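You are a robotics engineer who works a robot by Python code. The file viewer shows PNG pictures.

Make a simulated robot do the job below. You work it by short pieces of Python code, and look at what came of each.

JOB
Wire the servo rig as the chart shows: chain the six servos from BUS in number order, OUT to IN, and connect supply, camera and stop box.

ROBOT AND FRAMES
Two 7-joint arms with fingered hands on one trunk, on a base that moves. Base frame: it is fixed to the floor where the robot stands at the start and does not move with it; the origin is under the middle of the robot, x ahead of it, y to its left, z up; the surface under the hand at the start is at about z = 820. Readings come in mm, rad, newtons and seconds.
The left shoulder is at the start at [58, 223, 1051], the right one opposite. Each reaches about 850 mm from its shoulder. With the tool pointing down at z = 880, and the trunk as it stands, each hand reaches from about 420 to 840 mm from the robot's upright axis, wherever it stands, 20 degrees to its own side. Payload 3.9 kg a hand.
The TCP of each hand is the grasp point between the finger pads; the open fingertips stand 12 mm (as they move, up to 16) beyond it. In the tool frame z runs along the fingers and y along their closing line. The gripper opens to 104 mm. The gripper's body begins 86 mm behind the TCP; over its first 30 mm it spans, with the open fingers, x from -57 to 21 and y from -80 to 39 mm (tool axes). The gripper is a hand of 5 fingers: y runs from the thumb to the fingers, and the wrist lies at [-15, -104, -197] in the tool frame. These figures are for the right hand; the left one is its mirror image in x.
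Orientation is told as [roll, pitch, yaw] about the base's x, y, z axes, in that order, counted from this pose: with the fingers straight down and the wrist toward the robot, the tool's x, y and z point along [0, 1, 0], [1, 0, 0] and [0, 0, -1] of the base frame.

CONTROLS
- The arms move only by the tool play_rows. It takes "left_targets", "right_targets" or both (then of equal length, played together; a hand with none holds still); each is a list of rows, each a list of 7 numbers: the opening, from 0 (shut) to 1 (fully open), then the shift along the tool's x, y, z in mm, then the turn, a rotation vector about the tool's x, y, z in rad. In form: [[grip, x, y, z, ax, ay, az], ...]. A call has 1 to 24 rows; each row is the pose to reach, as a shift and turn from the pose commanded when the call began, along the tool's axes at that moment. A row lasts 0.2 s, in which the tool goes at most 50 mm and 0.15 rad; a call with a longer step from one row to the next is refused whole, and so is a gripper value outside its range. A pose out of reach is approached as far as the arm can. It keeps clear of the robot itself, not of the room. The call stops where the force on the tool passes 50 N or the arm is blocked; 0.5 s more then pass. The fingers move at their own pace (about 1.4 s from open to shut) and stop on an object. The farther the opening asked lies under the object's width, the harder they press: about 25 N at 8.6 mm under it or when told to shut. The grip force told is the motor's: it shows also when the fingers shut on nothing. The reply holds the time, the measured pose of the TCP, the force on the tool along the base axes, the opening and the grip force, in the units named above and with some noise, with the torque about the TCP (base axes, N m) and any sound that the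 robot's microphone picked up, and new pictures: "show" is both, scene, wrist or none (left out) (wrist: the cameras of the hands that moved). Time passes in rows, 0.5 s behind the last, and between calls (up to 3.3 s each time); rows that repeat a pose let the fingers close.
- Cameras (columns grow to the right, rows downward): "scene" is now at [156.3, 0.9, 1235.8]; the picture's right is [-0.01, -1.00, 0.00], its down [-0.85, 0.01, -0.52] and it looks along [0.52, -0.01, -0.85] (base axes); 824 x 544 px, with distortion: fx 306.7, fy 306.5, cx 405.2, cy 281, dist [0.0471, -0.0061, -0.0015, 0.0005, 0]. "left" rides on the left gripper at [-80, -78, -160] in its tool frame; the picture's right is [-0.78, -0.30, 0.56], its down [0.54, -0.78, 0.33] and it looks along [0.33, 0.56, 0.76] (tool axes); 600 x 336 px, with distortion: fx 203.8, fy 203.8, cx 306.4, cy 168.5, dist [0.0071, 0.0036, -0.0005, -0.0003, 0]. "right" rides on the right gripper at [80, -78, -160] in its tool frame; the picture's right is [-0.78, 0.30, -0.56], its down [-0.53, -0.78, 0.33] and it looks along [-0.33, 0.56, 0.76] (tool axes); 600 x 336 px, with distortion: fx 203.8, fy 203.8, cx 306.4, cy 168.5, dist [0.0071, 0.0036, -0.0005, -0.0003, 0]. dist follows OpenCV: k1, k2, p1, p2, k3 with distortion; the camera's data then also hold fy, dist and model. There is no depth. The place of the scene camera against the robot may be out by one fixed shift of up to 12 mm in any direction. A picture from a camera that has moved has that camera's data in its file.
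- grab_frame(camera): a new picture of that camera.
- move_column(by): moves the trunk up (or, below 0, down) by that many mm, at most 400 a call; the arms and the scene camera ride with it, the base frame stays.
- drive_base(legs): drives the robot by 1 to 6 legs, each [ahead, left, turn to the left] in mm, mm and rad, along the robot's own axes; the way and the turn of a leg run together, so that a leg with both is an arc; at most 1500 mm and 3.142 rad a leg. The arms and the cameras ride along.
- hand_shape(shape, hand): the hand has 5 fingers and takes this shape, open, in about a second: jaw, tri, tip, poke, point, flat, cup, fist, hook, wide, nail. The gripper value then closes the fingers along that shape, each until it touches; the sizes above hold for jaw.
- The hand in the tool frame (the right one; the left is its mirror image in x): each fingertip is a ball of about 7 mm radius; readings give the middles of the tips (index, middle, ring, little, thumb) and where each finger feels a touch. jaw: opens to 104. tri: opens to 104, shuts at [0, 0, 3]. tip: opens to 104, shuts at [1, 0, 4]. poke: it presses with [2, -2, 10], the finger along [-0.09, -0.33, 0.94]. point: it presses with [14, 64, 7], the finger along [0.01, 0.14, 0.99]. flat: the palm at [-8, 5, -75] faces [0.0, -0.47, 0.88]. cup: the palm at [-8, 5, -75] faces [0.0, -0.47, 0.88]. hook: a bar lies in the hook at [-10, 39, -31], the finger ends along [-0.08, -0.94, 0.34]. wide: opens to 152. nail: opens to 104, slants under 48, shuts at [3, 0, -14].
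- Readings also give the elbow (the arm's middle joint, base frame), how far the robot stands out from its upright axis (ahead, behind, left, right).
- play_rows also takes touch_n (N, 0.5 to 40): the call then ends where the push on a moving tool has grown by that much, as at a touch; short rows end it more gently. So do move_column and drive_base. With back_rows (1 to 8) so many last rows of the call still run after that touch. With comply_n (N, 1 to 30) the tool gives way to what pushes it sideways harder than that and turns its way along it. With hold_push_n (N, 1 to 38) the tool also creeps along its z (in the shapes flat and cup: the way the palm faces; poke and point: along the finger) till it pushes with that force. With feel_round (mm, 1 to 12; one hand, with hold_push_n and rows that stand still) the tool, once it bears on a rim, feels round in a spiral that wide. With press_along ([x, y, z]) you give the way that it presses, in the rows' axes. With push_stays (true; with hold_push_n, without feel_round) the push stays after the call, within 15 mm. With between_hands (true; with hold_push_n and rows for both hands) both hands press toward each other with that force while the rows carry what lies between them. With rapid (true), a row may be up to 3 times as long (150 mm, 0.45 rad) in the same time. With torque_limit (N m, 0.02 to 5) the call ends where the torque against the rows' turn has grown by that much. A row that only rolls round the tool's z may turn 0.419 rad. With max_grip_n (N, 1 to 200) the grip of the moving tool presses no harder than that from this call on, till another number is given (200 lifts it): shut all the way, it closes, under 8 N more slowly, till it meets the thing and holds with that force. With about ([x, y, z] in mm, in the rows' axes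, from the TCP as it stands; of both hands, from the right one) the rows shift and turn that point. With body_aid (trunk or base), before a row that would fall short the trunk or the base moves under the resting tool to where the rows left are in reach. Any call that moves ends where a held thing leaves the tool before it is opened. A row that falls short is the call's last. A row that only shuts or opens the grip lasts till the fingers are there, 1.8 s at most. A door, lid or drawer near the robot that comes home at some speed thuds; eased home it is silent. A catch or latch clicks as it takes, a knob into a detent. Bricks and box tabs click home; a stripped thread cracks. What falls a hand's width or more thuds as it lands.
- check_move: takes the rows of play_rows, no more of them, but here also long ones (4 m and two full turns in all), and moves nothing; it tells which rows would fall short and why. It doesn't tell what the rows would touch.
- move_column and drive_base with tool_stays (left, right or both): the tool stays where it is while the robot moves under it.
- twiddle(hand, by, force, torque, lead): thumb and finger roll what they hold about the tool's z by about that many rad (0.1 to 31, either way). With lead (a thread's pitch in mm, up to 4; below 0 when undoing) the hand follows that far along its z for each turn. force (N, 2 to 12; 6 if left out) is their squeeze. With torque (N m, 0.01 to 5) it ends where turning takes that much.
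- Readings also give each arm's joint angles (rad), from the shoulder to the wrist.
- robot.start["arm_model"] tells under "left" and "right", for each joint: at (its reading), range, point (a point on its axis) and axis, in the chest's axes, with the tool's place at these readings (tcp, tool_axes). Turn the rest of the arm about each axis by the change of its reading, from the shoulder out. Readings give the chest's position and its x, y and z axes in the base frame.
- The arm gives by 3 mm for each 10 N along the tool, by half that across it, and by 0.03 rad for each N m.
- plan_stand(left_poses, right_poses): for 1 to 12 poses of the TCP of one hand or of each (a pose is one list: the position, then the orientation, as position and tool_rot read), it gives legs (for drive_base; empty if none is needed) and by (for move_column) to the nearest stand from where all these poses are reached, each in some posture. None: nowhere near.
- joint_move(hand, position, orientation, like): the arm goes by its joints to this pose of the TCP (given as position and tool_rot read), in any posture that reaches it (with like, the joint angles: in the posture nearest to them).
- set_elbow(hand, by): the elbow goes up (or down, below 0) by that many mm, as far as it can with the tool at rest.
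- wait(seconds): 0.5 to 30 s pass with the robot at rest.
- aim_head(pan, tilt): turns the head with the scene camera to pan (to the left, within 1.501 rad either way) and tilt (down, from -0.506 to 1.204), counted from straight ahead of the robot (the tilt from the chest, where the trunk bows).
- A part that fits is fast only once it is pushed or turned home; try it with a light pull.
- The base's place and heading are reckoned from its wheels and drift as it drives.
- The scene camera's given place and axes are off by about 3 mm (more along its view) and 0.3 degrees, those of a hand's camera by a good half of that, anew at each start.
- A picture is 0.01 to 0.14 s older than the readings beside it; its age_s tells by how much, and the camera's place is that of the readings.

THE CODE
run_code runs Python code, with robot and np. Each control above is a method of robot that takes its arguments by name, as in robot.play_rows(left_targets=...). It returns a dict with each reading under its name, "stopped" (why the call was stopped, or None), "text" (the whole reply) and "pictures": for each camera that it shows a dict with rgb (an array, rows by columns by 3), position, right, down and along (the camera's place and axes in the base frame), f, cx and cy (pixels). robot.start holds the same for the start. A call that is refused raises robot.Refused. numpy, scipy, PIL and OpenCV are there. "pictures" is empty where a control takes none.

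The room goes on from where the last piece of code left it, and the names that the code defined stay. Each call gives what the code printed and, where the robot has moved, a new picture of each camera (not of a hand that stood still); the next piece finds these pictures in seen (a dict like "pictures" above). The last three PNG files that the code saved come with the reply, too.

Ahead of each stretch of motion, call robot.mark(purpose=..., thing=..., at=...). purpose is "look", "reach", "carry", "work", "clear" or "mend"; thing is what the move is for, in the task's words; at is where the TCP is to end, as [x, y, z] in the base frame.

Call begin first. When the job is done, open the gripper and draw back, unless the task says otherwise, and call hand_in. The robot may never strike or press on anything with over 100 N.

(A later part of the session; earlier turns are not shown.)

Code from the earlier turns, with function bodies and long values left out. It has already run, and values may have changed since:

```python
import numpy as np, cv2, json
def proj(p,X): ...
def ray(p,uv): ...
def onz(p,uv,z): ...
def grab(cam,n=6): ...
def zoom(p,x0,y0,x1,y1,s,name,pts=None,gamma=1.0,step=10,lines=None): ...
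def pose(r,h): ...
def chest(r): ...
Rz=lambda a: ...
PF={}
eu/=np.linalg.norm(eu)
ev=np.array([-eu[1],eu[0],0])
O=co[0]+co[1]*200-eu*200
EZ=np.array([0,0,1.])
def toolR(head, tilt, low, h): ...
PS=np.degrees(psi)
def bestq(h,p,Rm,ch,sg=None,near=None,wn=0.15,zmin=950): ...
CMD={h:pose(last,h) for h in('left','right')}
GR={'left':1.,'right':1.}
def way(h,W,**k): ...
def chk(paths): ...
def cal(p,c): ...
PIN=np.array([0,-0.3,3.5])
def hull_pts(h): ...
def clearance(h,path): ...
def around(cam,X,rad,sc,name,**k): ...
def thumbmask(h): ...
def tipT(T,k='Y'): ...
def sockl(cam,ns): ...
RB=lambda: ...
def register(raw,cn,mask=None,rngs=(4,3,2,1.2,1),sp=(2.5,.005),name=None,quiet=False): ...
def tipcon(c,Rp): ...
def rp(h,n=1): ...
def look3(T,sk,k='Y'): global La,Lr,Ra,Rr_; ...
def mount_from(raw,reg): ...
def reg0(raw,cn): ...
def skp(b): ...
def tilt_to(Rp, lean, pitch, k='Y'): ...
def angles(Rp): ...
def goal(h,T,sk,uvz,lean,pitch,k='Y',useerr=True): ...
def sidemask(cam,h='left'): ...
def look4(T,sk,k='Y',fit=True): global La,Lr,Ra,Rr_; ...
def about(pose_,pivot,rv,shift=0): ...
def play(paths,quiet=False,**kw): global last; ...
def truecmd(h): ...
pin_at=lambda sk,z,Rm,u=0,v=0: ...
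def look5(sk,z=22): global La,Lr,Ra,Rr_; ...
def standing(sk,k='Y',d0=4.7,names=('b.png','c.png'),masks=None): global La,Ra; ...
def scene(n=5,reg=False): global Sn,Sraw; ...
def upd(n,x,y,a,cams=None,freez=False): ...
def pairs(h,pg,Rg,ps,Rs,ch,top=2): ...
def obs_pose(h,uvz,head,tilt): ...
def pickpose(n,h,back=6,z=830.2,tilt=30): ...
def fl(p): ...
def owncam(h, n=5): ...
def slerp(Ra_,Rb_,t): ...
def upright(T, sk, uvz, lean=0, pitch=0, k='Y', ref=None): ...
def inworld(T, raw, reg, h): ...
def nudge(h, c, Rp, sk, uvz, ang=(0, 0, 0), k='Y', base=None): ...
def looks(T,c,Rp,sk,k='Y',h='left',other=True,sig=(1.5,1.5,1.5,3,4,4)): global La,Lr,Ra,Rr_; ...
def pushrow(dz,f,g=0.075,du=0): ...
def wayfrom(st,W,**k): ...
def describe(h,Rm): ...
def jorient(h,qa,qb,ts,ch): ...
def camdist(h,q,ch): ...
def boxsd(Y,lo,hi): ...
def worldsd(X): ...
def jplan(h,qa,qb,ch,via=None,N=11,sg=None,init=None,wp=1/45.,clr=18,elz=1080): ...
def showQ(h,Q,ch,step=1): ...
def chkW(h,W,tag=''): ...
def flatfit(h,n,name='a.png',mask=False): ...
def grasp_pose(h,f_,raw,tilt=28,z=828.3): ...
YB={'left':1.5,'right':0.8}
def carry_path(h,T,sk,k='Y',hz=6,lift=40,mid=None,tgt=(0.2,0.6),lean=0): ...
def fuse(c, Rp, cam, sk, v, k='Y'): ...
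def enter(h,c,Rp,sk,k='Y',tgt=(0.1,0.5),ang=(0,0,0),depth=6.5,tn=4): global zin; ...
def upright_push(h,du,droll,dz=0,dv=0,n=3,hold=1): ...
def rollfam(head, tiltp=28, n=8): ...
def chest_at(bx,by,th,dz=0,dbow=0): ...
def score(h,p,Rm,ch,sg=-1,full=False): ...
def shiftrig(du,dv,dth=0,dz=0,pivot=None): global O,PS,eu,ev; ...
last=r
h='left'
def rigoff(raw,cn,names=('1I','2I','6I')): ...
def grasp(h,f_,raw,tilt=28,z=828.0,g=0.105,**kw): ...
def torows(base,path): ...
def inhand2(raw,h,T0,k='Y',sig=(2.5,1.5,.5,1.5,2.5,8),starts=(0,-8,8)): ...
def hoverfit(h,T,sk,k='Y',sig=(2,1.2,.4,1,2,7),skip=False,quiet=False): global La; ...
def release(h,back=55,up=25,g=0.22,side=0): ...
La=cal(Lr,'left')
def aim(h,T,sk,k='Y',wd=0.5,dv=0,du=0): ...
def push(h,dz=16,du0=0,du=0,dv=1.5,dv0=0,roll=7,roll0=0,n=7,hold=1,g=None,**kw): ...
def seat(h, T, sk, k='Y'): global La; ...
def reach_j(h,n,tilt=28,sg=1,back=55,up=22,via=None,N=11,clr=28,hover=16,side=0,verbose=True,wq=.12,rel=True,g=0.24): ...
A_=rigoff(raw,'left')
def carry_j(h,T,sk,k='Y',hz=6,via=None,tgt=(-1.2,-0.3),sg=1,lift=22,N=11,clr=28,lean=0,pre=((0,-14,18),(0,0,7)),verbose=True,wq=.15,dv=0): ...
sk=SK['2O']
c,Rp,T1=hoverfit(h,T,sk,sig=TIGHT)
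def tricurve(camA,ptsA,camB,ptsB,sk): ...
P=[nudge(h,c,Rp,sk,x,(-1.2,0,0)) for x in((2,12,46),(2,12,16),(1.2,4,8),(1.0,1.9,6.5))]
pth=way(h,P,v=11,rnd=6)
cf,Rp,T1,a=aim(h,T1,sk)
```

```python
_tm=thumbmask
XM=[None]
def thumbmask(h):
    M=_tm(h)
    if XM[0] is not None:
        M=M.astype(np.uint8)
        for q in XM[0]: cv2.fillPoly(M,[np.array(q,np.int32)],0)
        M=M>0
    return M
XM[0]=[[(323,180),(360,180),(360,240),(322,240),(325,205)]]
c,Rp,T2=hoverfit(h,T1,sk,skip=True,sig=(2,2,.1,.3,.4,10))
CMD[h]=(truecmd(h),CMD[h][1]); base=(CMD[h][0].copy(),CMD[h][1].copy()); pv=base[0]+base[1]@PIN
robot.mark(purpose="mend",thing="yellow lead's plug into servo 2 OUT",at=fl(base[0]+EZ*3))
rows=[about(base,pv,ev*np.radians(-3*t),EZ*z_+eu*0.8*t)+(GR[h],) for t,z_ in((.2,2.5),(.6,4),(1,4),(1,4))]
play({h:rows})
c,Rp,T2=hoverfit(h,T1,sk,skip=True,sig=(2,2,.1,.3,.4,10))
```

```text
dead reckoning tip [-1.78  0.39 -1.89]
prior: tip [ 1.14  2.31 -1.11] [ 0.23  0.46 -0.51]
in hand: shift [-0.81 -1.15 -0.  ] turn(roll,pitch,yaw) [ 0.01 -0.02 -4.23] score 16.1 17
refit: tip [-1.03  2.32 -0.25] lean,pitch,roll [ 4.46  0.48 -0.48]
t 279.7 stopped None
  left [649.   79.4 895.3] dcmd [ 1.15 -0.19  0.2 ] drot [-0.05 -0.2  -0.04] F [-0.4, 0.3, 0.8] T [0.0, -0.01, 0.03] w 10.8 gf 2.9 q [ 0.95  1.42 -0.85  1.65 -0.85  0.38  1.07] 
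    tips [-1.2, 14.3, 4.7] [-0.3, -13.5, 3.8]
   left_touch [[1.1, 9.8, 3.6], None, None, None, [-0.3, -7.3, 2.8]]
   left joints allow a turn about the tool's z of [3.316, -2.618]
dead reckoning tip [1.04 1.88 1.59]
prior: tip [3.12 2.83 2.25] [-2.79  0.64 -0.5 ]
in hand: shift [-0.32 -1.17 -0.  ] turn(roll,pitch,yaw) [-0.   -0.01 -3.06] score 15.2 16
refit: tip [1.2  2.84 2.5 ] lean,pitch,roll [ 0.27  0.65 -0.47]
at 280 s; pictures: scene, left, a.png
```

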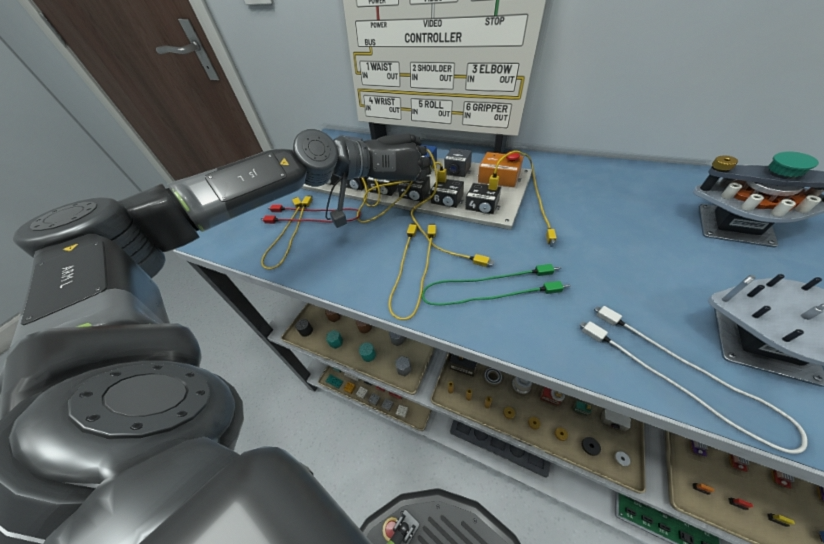

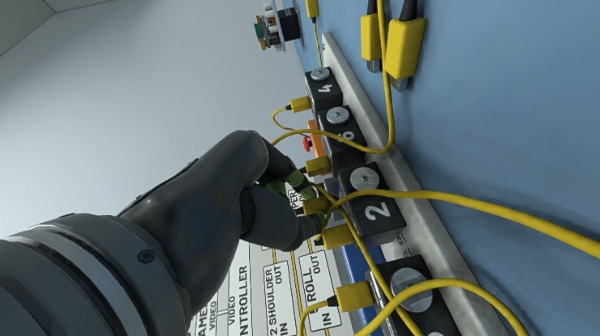

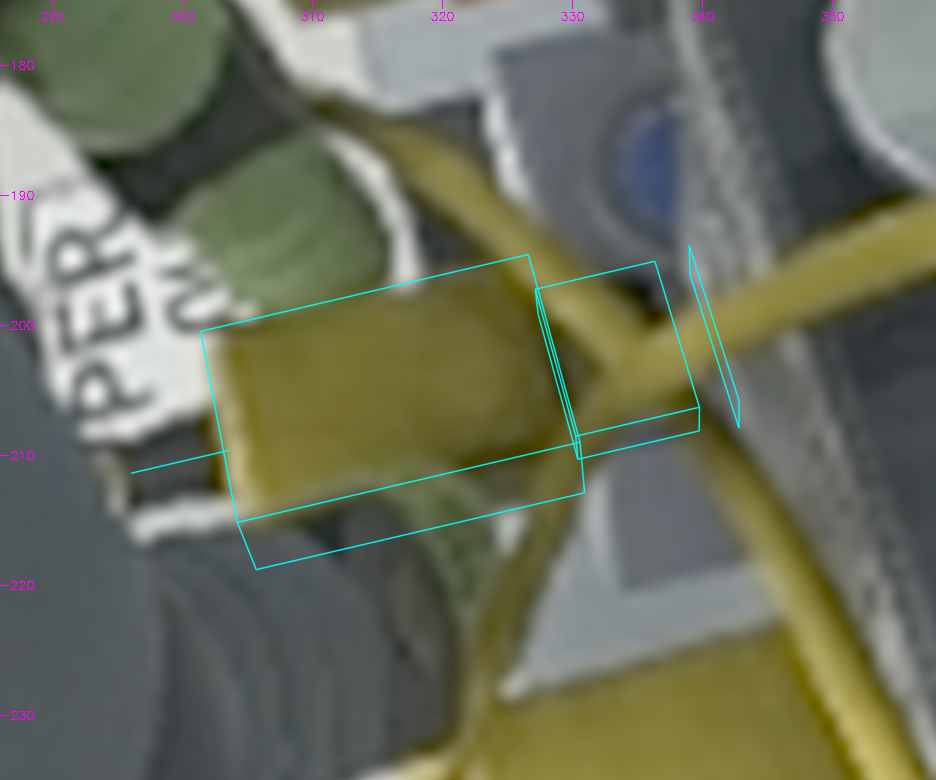

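```python
robot.mark(purpose="work",thing="yellow lead's plug into servo 2 OUT",at=fl(pose(last,h)[0]-EZ*12))
cf=fuse(c,Rp,La,sk,2.9)
enter(h,cf,Rp,sk,tgt=(0.9,1.9),ang=(0,0,0),depth=7.5,tn=4.5)
c,Rp,T3=hoverfit(h,T2,sk,skip=True,sig=(2,2,.1,.3,.4,10))
```

```text
tip rel socket (u,v,z) [1.22 2.9  2.49] axis [-0.01  0.01 -1.  ] width dir [ 1.   -0.01 -0.01]
t 281.6 stopped stopped in row 7 (left hand): the force on the tool changed by as much as was asked; the commanded pose now lies on the row's line, as far along as the tool got
  left [646.5  79.3 890.2] dcmd [0. 0. 0.] drot [0. 0. 0.] F [0.6, 0.1, 0.4] T [-0.02, 0.0, 0.0] w 10.5 gf 3.1 q [ 0.94  1.41 -0.85  1.65 -0.83  0.37  1.04] 
    tips [-1.2, 12.0, 3.3] [0.2, -12.1, 2.5]
   left_touch [[-1.3, 6.7, 3.8], None, None, None, [-0.1, -8.9, 3.5]]
   left joints allow a turn about the tool's z of [3.316, -2.443]
   stopped in row 7 (left hand) the force on the tool changed by as much as was asked; the commanded pose now lies on the row's line, as far along as the tool got
moved [-0.51 -2.45 -5.1 ] -> tip z about -2.6
dead reckoning tip [-1.37 -0.71 -3.28]
prior: tip [ 1.04  1.98 -2.61] [ 0.31  0.76 -0.37]
in hand: shift [-3.62 -1.57 -0.  ] turn(roll,pitch,yaw) [-0.02  0.01 -8.61] score 14.0 21
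refit: tip [-2.58  1.96  1.18] lean,pitch,roll [ 8.92  0.83 -0.23]
at 282 s; pictures: scene, left, a.png
```

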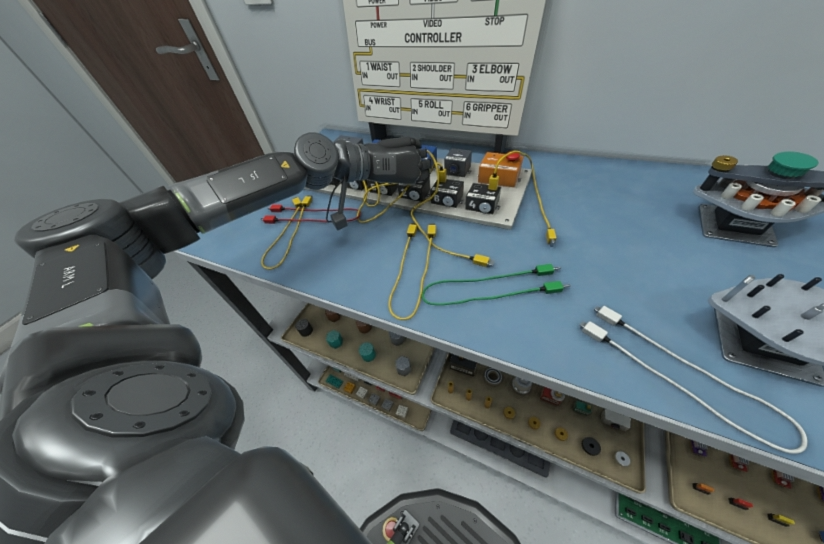

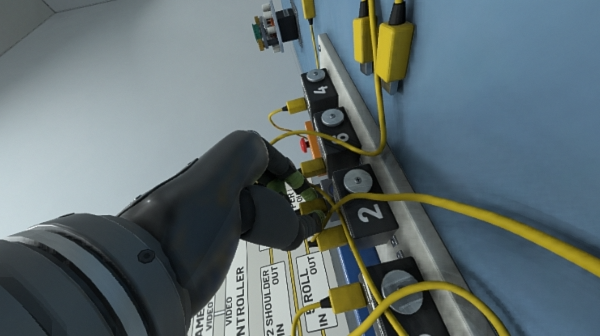

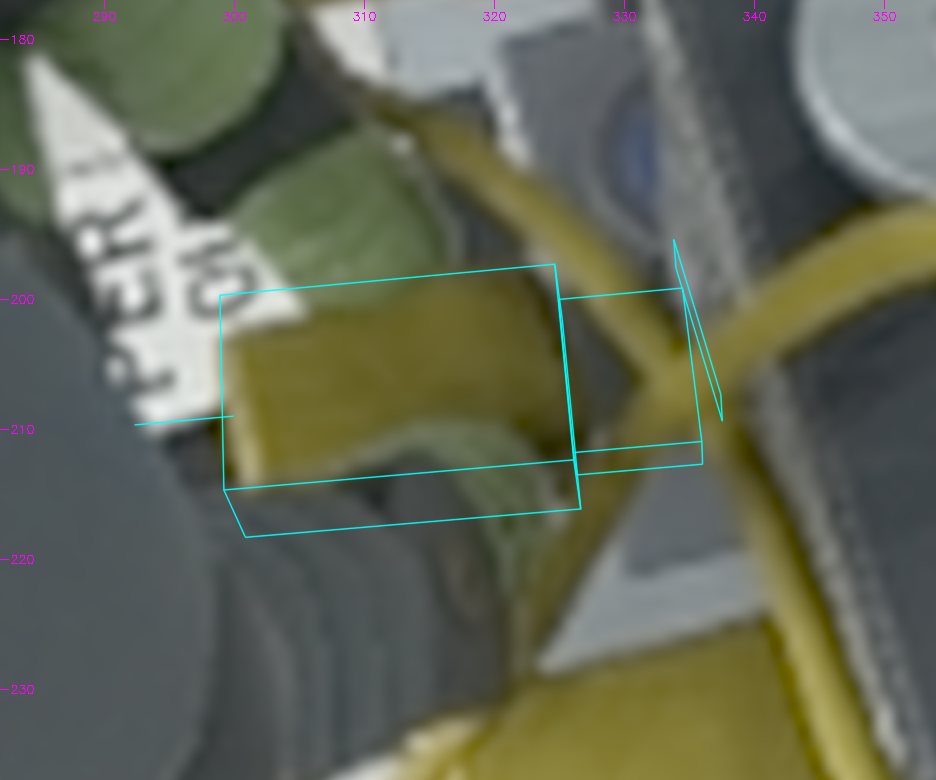

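```python
Sn=scene(14); Sg=register(Sraw,'scene',rngs=(4,3,2,1.2,1),sp=(6,.008)); zoom(Sg,385,135,460,205,15,'a.png',gamma=.6,lines=sockl(Sg,['2O']))
Rr_=grab('right',12); Rg_=register(Rr_,'right',rngs=(3,2,1.2,1)); around(Rg_,sk+EZ*20,22,22,'b.png',gamma=.6,lines=sockl(Rg_,['2O'])); print(RB()@(Rg_['position']-sk))
zoom(La,280,170,360,240,15,'c.png',gamma=.5);
```

```text
register scene N 157 med 0.161 shift(u,v,z) [-1.84  0.15  0.45] turn mrad [ 1.03 -0.85  1.49]
register right N 37 med 0.217 shift(u,v,z) [ 0.32  0.33 -0.43] turn mrad [-0.6  -0.51 -2.34]
[ 765.81 -455.75  181.62]
at 282 s; pictures: a.png, b.png, c.png
```

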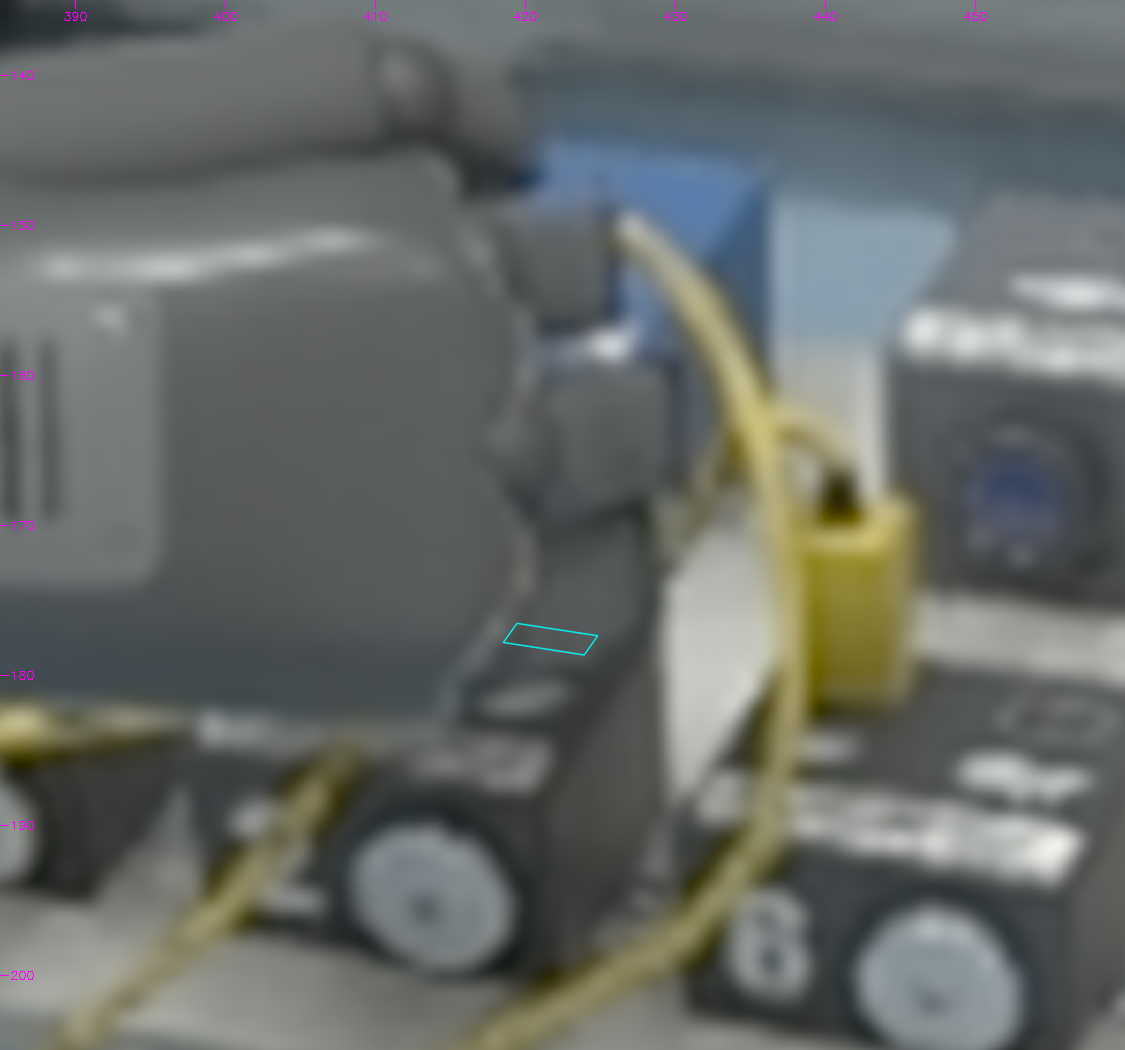

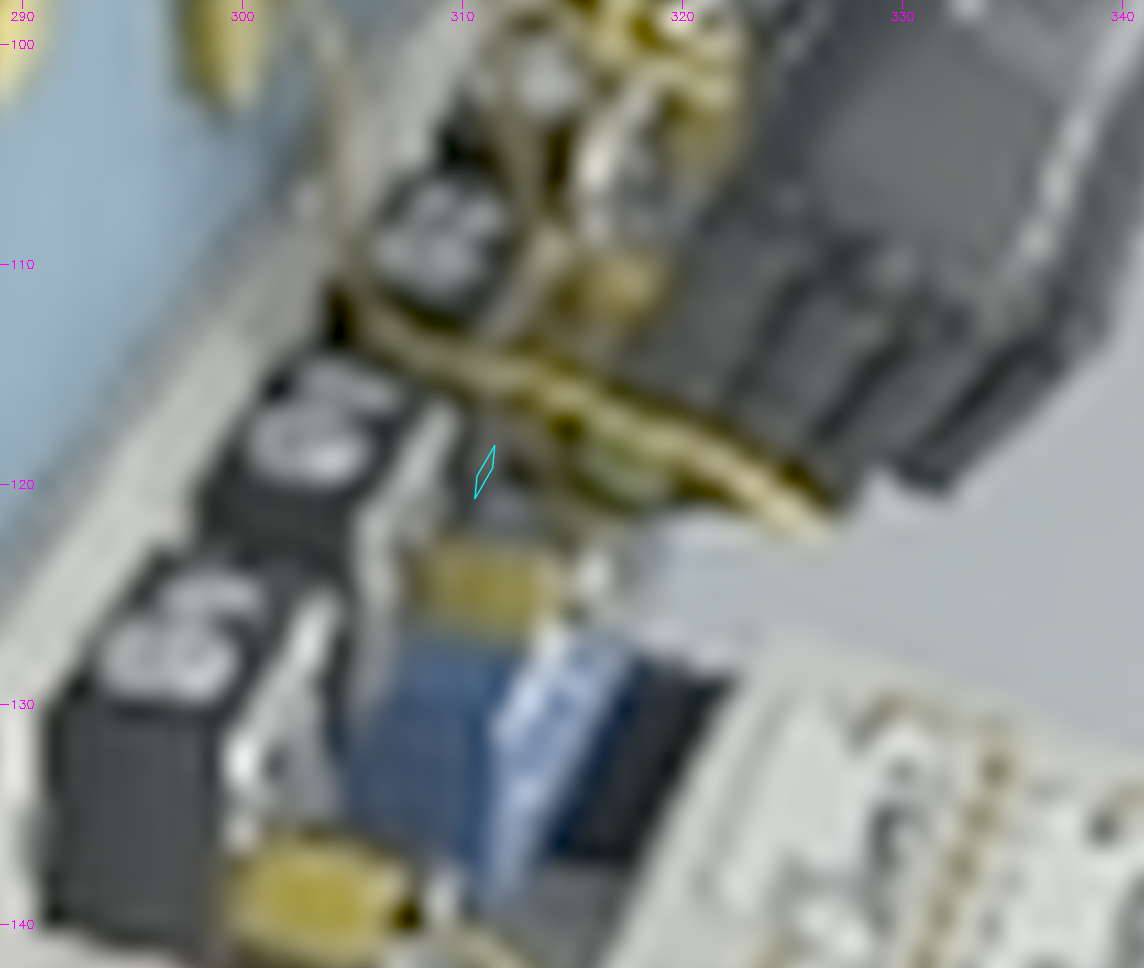

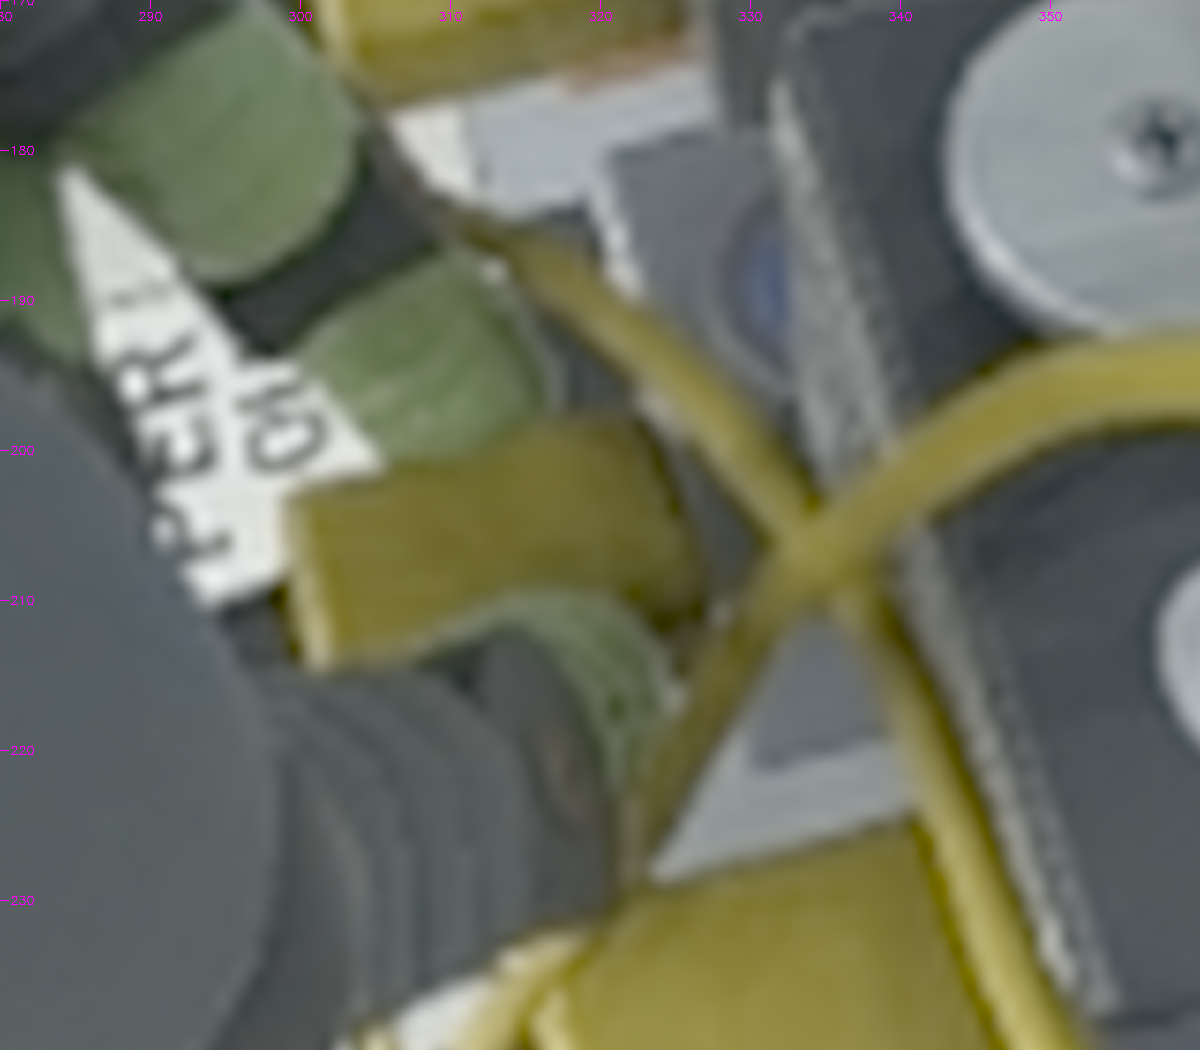

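```python
CMD[h]=(truecmd(h),CMD[h][1]); p,Rm=CMD[h]
robot.mark(purpose="mend",thing="yellow lead's plug into servo 2 OUT",at=fl(p+EZ*13))
play({h:[(p+EZ*z_+ev*v_,Rm,GR[h]) for z_,v_ in((1.5,.3),(4,1),(8,2),(12,3),(14,3),(14,3))]})
grab(h,2); Lr=grab(h,10); La=register(Lr,h,sp=(1.5,.003),quiet=True); zoom(La,280,170,360,240,15,'a.png',gamma=.55)
Sn=scene(10); zoom(Sn,385,125,460,195,12,'b.png',gamma=.6);
```

```text
t 283.9 stopped None
  left [649.1  80.2 904.5] dcmd [-1.33 -0.68  0.82] drot [ 0.14 -0.08  0.01] F [-0.1, -0.7, -0.2] T [-0.03, 0.01, 0.01] w 6.4 gf 0.5 q [ 0.98  1.41 -0.86  1.64 -0.88  0.4   1.11] 
    tips [-0.3, 11.6, 4.7] [0.2, -12.1, 2.5]
   left_touch [[0.1, 6.7, 3.6], None, None, None, [-0.9, -9.2, 3.3]]
   left joints allow a turn about the tool's z of [3.316, -2.793]
at 284 s; pictures: scene, left, a.png, b.png
```

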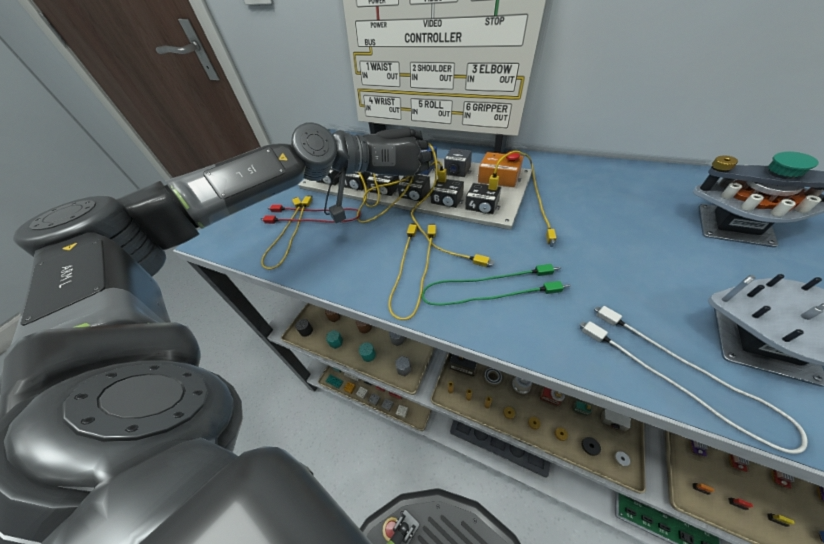

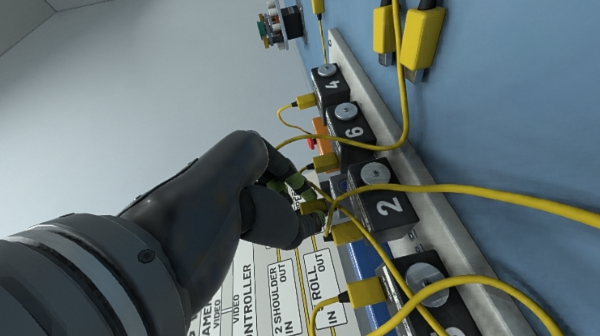

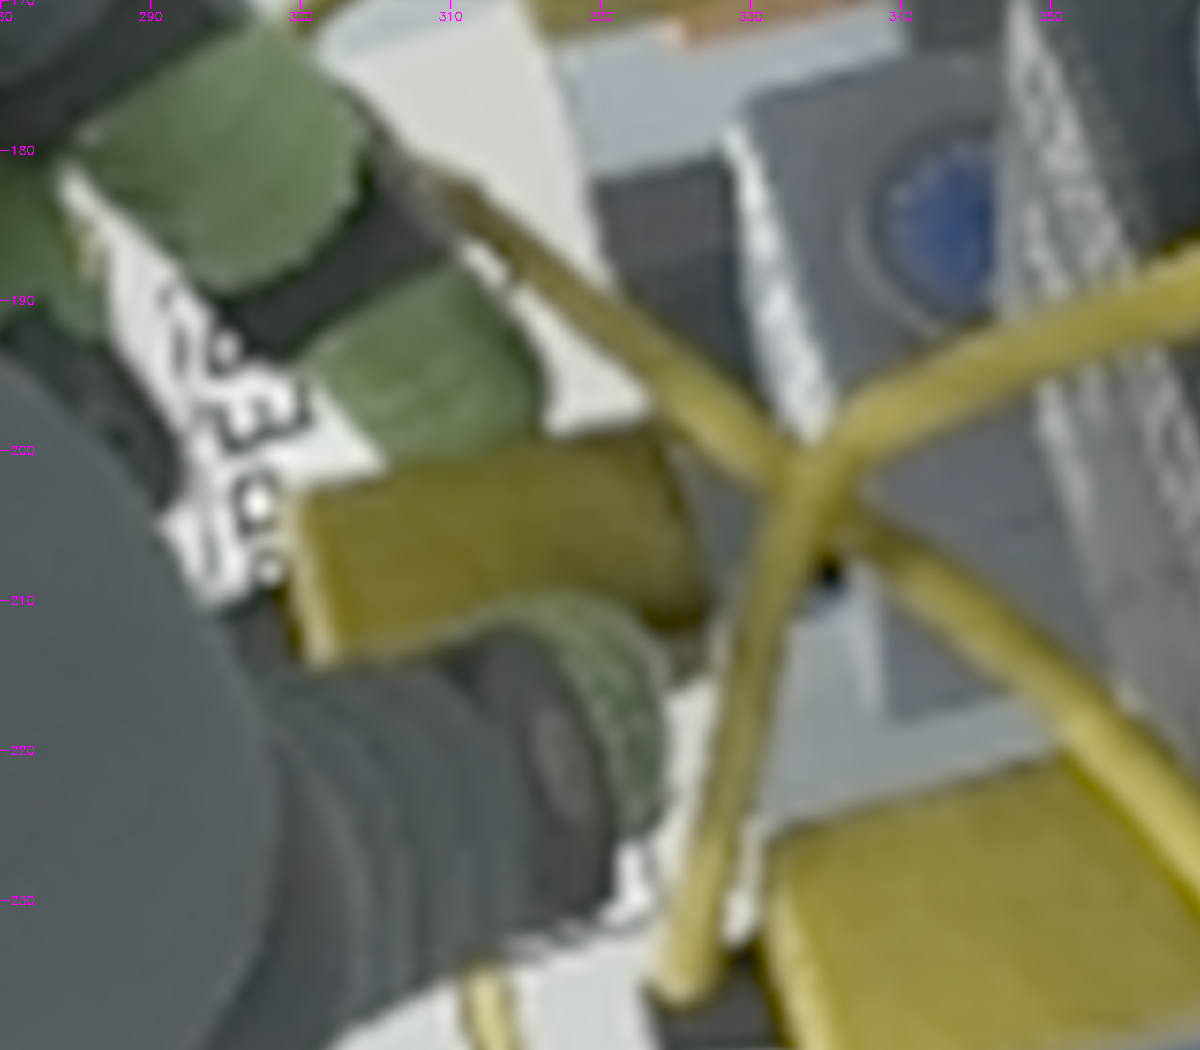

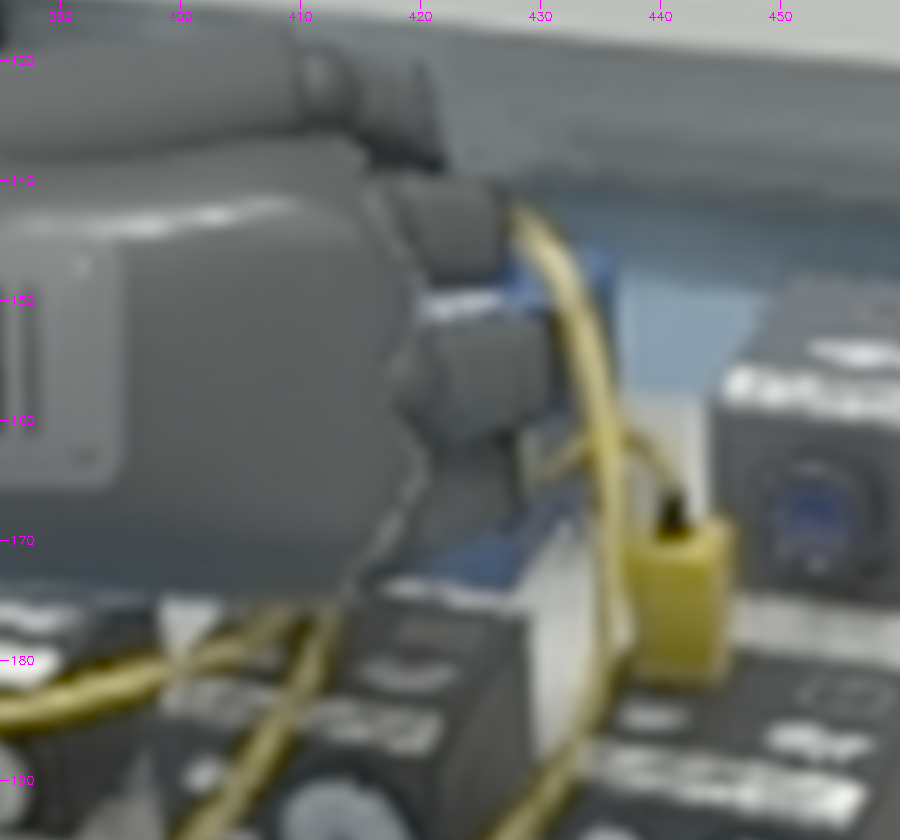

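```python
XM[0]=None
CMD[h]=(truecmd(h),CMD[h][1]); p,Rm=CMD[h]
Rd=toolR(PS+180+8,28,'little',h); pd=np.array([497,78,838.])-Rd@PIN
W=[(p+EZ*42+ev*3,Rm),(p+EZ*42-ev*55,slerp(Rm,Rd,.12)),(pd+EZ*55+ev*15,slerp(Rm,Rd,.7)),(pd+EZ*16,Rd),(pd,Rd)]
pth=way(h,W,v=20,w=.11,rnd=14); clearance(h,pth); r_=chk({h:pth})
robot.mark(purpose="mend",thing="yellow lead's plug (lay down to regrip)",at=fl(pd))
if 'every row' in r_['text']:
    play({h:pth}); grab(h,1); Lr=grab(h,5); zoom(Lr,250,150,390,260,8,'a.png',gamma=.7)
```

```text
min clearance [ 61. 120.  93.  19.  17.  25.  42.  53.  90.  53.  72. 110.]
20 rows: every row is in reach
left fingertips at the last pose, as now bent (base frame): [[500.0, 67.0, 837.0], [525.0, 94.0, 881.0], [542.0, 104.0, 880.0], [554.0, 110.0, 880.0], [493.0, 90.0, 839.0]]
t 288.3 stopped None
  left [499.7  79.4 841. ] dcmd [ 1.06  1.06 -0.09] drot [-0.09 -0.08 -0.25] F [0.1, -0.4, 0.4] T [-0.03, -0.02, -0.02] w 6.4 gf 0.6 q [ 1.34  1.07 -0.96  0.97 -1.09  1.88  2.11] 
    tips [-0.3, 11.6, 4.7] [0.2, -12.1, 2.5]
   left_touch [[0.2, 7.0, 4.0], None, None, None, [-0.6, -8.9, 2.4]]
   left joints allow a turn about the tool's z of [0.175, -0.698]
at 288 s; pictures: scene, left, a.png
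```

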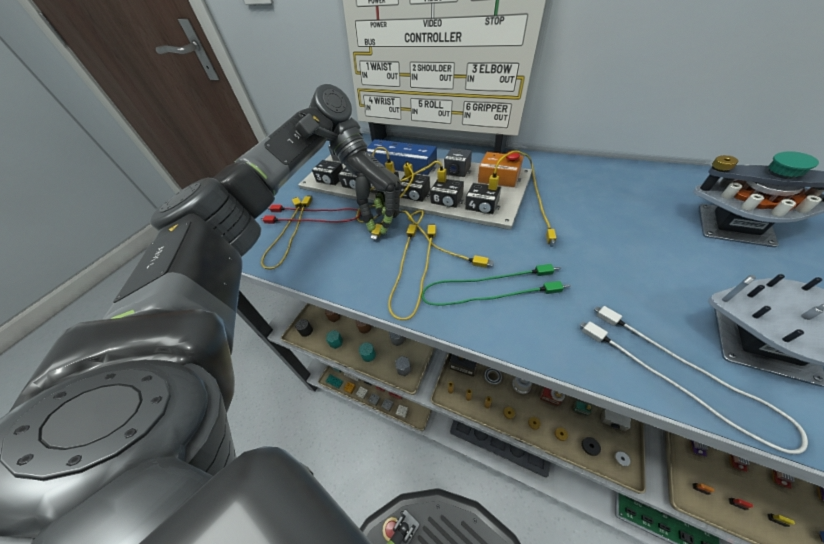

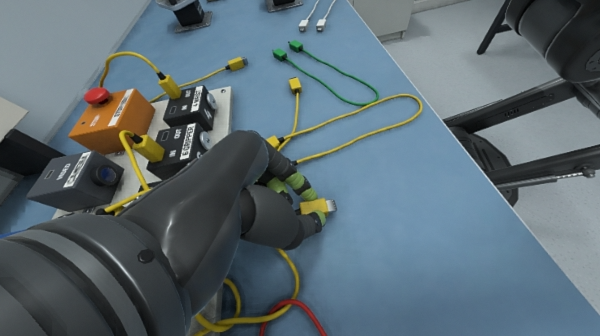

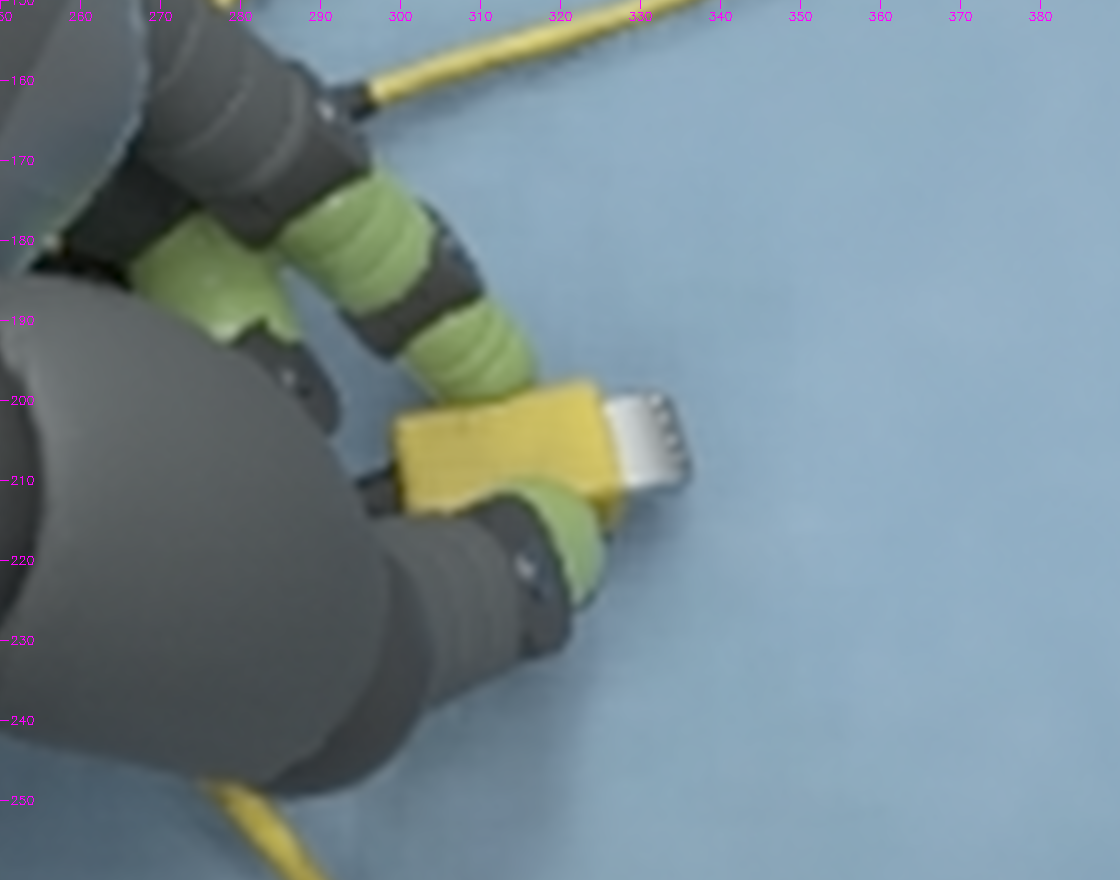

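```python
p,Rm=CMD[h]
play({h:[(p-EZ*2,Rm,GR[h]),(p-EZ*3.5,Rm,GR[h]),(p-EZ*3.5,Rm,0.25),(p-EZ*3.5,Rm,0.25)]})
grab(h,1); Lr=grab(h,4); La=cal(Lr,h); x_,y_,_=onz(La,[313,207],826)[0]; PF['E1']=np.array([x_,y_,826,PS+180+8-5]); f_,T,raw=flatfit(h,'E1')
```

```text
t 289.7 stopped None
  left [498.9  78.7 838.2] dcmd [0.26 0.36 0.61] drot [-0.02 -0.11 -0.25] F [0.4, -0.2, 0.7] T [-0.01, -0.01, 0.02] w 26.2 gf 0.0 q [ 1.33  1.06 -0.97  0.97 -1.09  1.87  2.1 ] 
    tips [-0.4, 20.5, 4.1] [-0.3, -21.0, 3.2]
   left_mean force [-0.15, -0.08, 0.08]
   right_mean force [-0.31, -0.31, 0.13]
   left joints allow a turn about the tool's z of [0.175, -0.698]
E1 hand cam [498.13  77.36 826.   177.99] 10.8 was [500.88  74.75 826.   196.96] tag-reading [ 2.19  0.45 -1.68]
T [ 1.92  0.56 10.9 ] yaw -23.0
at 290 s; pictures: scene, left, a.png
```

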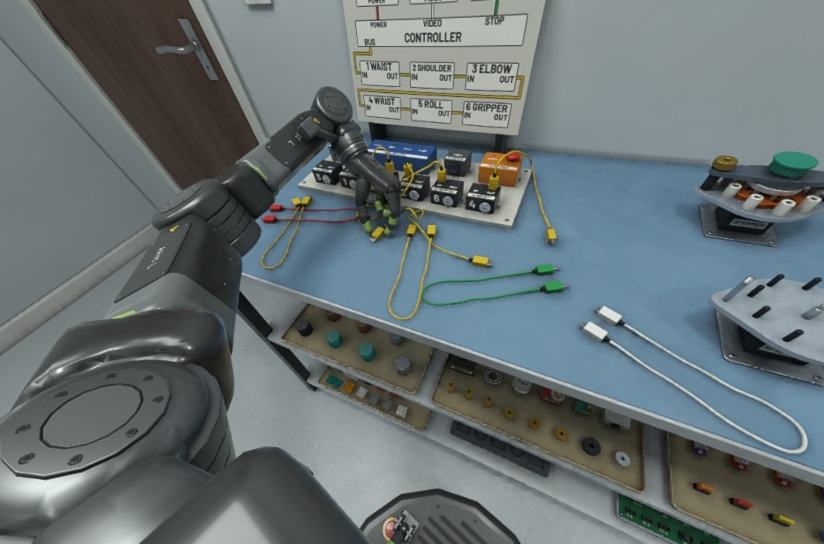

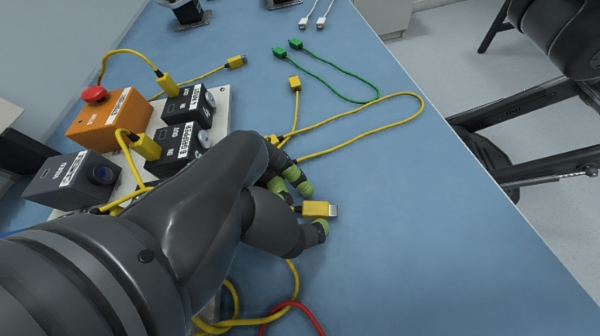

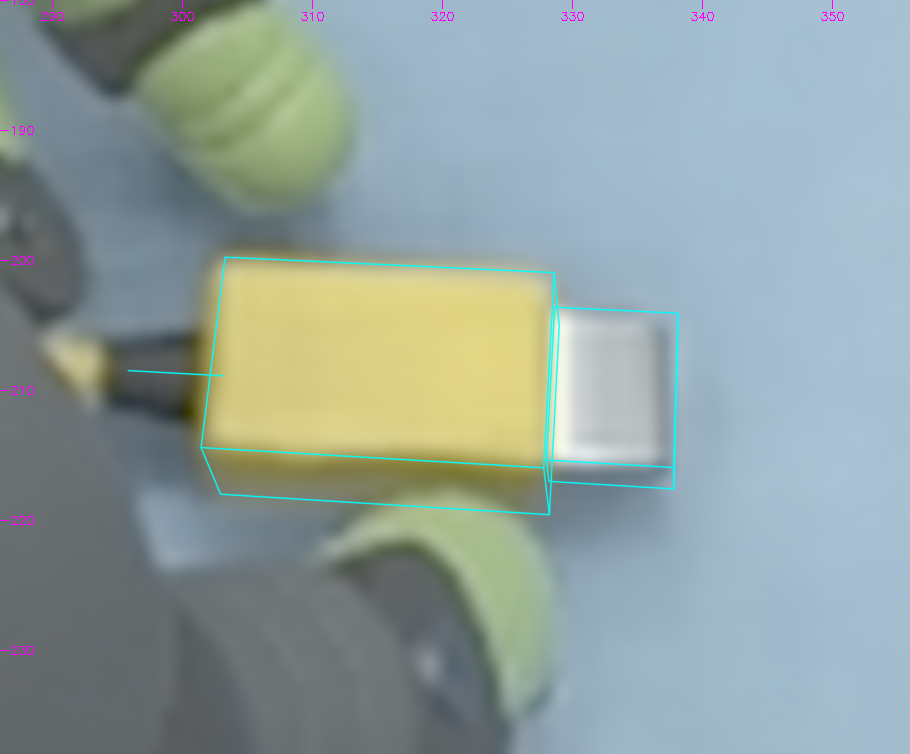

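```python
for hd,tl in((178,28),(178,25),(186,26)):
    pg,Rg=grasp_pose(h,np.r_[f_[:3],hd],raw,tl,828.0); print(hd,tl,end=' '); chkW(h,[(CMD[h][0]+EZ*2,slerp(CMD[h][1],Rg,.5)),(pg+EZ*6,Rg),(pg,Rg),(pg+EZ*25,Rg)])
    b=bestq(h,pg,Rg,chest(last),sg=1,near=np.array(last[h+'_joint angles']),wn=.1); print('   ',b); Hh,rr=hull_pts(h); X=pg+Hh@Rg.T; print('   ',((X-O)@RB().T+[0,0,O[2]]).round()[3:6].tolist())
```

```text
178 28  every row is in reach
    (array([ 1.96,  0.83, -2.37,  0.77, -0.45,  1.84,  1.47]), np.float64(0.1631421953327168), array([ 330.54,   98.33, 1080.69]))
    [[263.0, -98.0, 832.0], [259.0, -112.0, 829.0], [256.0, -125.0, 838.0]]
178 25  every row is in reach
    (array([ 1.98,  0.89, -2.31,  0.84, -0.51,  1.79,  1.49]), np.float64(0.2132311043770887), array([ 317.37,  110.2 , 1082.85]))
    [[263.0, -98.0, 835.0], [259.0, -112.0, 832.0], [256.0, -126.0, 840.0]]
186 26  every row is in reach
    (array([ 1.96,  0.94, -2.24,  0.86, -0.52,  1.75,  1.62]), np.float64(0.2564399164114777), array([ 304.93,  121.3 , 1077.54]))
    [[255.0, -93.0, 834.0], [253.0, -107.0, 831.0], [251.0, -121.0, 839.0]]
at 290 s; pictures: scene
```

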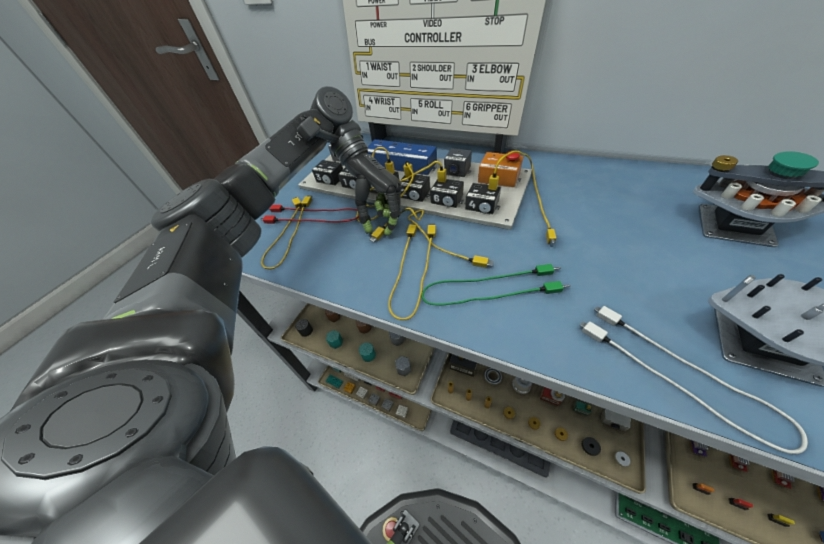

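```python
PF['E1']=f_; pg,Rg=grasp_pose(h,f_,raw,27,827.3); p,Rm=CMD[h]; g=0.085
robot.mark(purpose="reach",thing="yellow lead's plug (for servo 2 OUT)",at=fl(pg))
pth=way(h,[(pg+EZ*9,Rg,.25)],v=8,w=.13)+[(pg+EZ*4,Rg,.23),(pg+EZ*1,Rg,.22),(pg,Rg,.22),(pg,Rg,.18),(pg,Rg,g),(pg,Rg,g)]
play({h:pth},max_grip_n=15)
f_,T,raw=flatfit(h,'E1',mask=True)
```

```text
t 292.9 stopped None
  left [502.7  78.7 830.4] dcmd [1.09 1.07 0.41] drot [0.1  0.19 0.01] F [-0.5, 0.2, 2.9] T [-0.01, 0.01, 0.0] w 15.4 gf 10.1 q [ 1.6   0.93 -1.44  0.79 -1.02  2.01  1.69] 
    tips [-1.1, 11.4, 3.2] [-1.1, -11.6, 2.0]
   left_mean force [0.08, 0.58, 2.29]
   left_touch [[-0.2, 10.7, 4.5], None, None, None, [-0.6, -7.6, 3.4]]
   right_mean force [-0.01, 0.05, 0.14]
   left joints allow a turn about the tool's z of [0.0, -1.222]
E1 hand cam [497.3   78.08 826.   175.74] 0.3 was [498.13  77.36 826.   177.99] tag-reading [ 1.23 -0.94 -0.67]
T [-4.2  -0.1   6.35] yaw -2.4
at 294 s; pictures: scene, left, a.png
```

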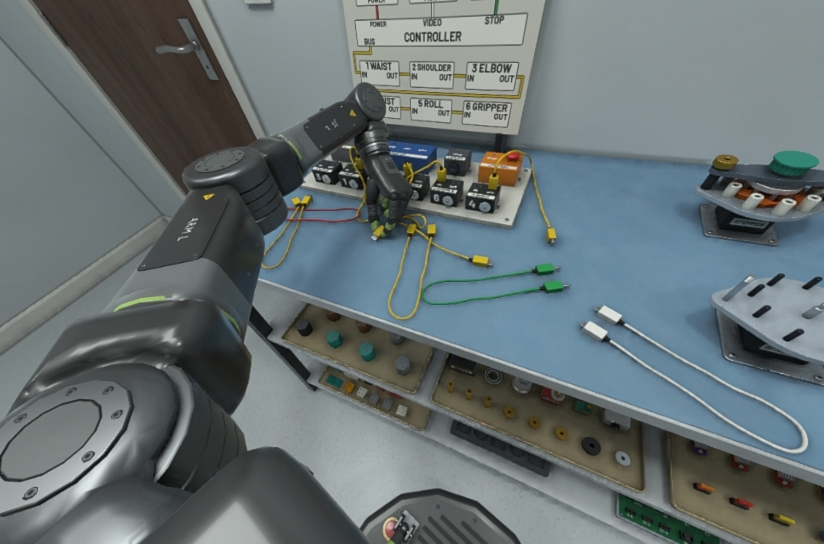

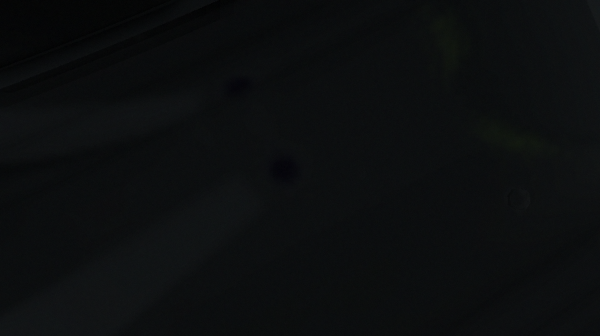

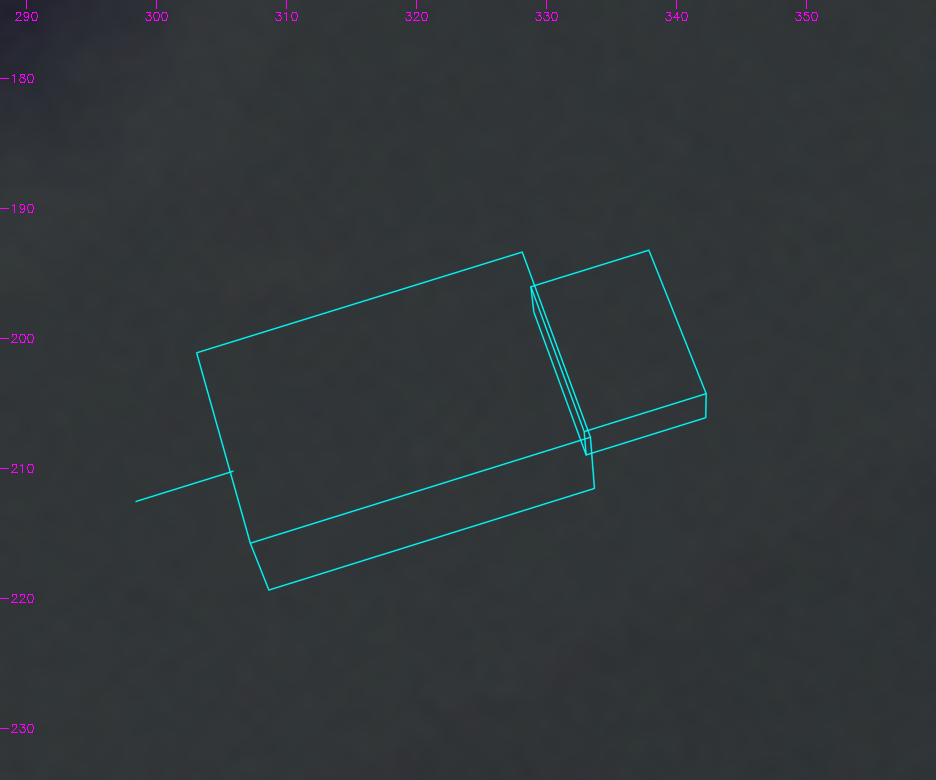

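```python
print('camdist',camdist(h,np.array(last[h+'_joint angles']),chest(last)))
Sn=scene(10); zoom(Sn,345,200,425,255,16,'a.png',gamma=.7)
Rp_=toolR(178,27,'little',h).T@Rz(np.radians(178)); T=(np.array([-3.3,1.5,6.7]),Rp_)
CMD[h]=(truecmd(h),CMD[h][1]); pc,Rc_=CMD[h]
Tt=(T[0]-[0,YB[h],0],T[1]); ps,Rs_=upright(Tt,sk,(14,-56,-4),ref=toolR(PS,60,'index',h))
pth=way(h,[(pc+EZ*22,slerp(Rc_,Rs_,.1)),(pc*.6+ps*.4+EZ*32,slerp(Rc_,Rs_,.6)),(ps-ev*12+EZ*3,Rs_),(ps,Rs_)],v=25,w=.13,rnd=15); clearance(h,pth); chk({h:pth})
print(np.array([RB()@(p+Rm@tipT(T)-sk) for p,Rm,g in pth]).round()[::2].tolist())
```

```text
camdist 5.906446901260077
min clearance [44. 91. 83. 20. 16. 23. 56. 53. 88. 51. 75. 93.]
14 rows: every row is in reach
left fingertips at the last pose, as now bent (base frame): [[605.0, 40.0, 891.0], [555.0, 45.0, 924.0], [556.0, 47.0, 943.0], [556.0, 49.0, 956.0], [598.0, 63.0, 891.0]]
[[-41.0, -175.0, -36.0], [-35.0, -165.0, -23.0], [-28.0, -150.0, -17.0], [-20.0, -133.0, -10.0], [-9.0, -112.0, -7.0], [4.0, -88.0, -4.0], [15.0, -65.0, -2.0]]
at 296 s; pictures: scene, left, a.png
```

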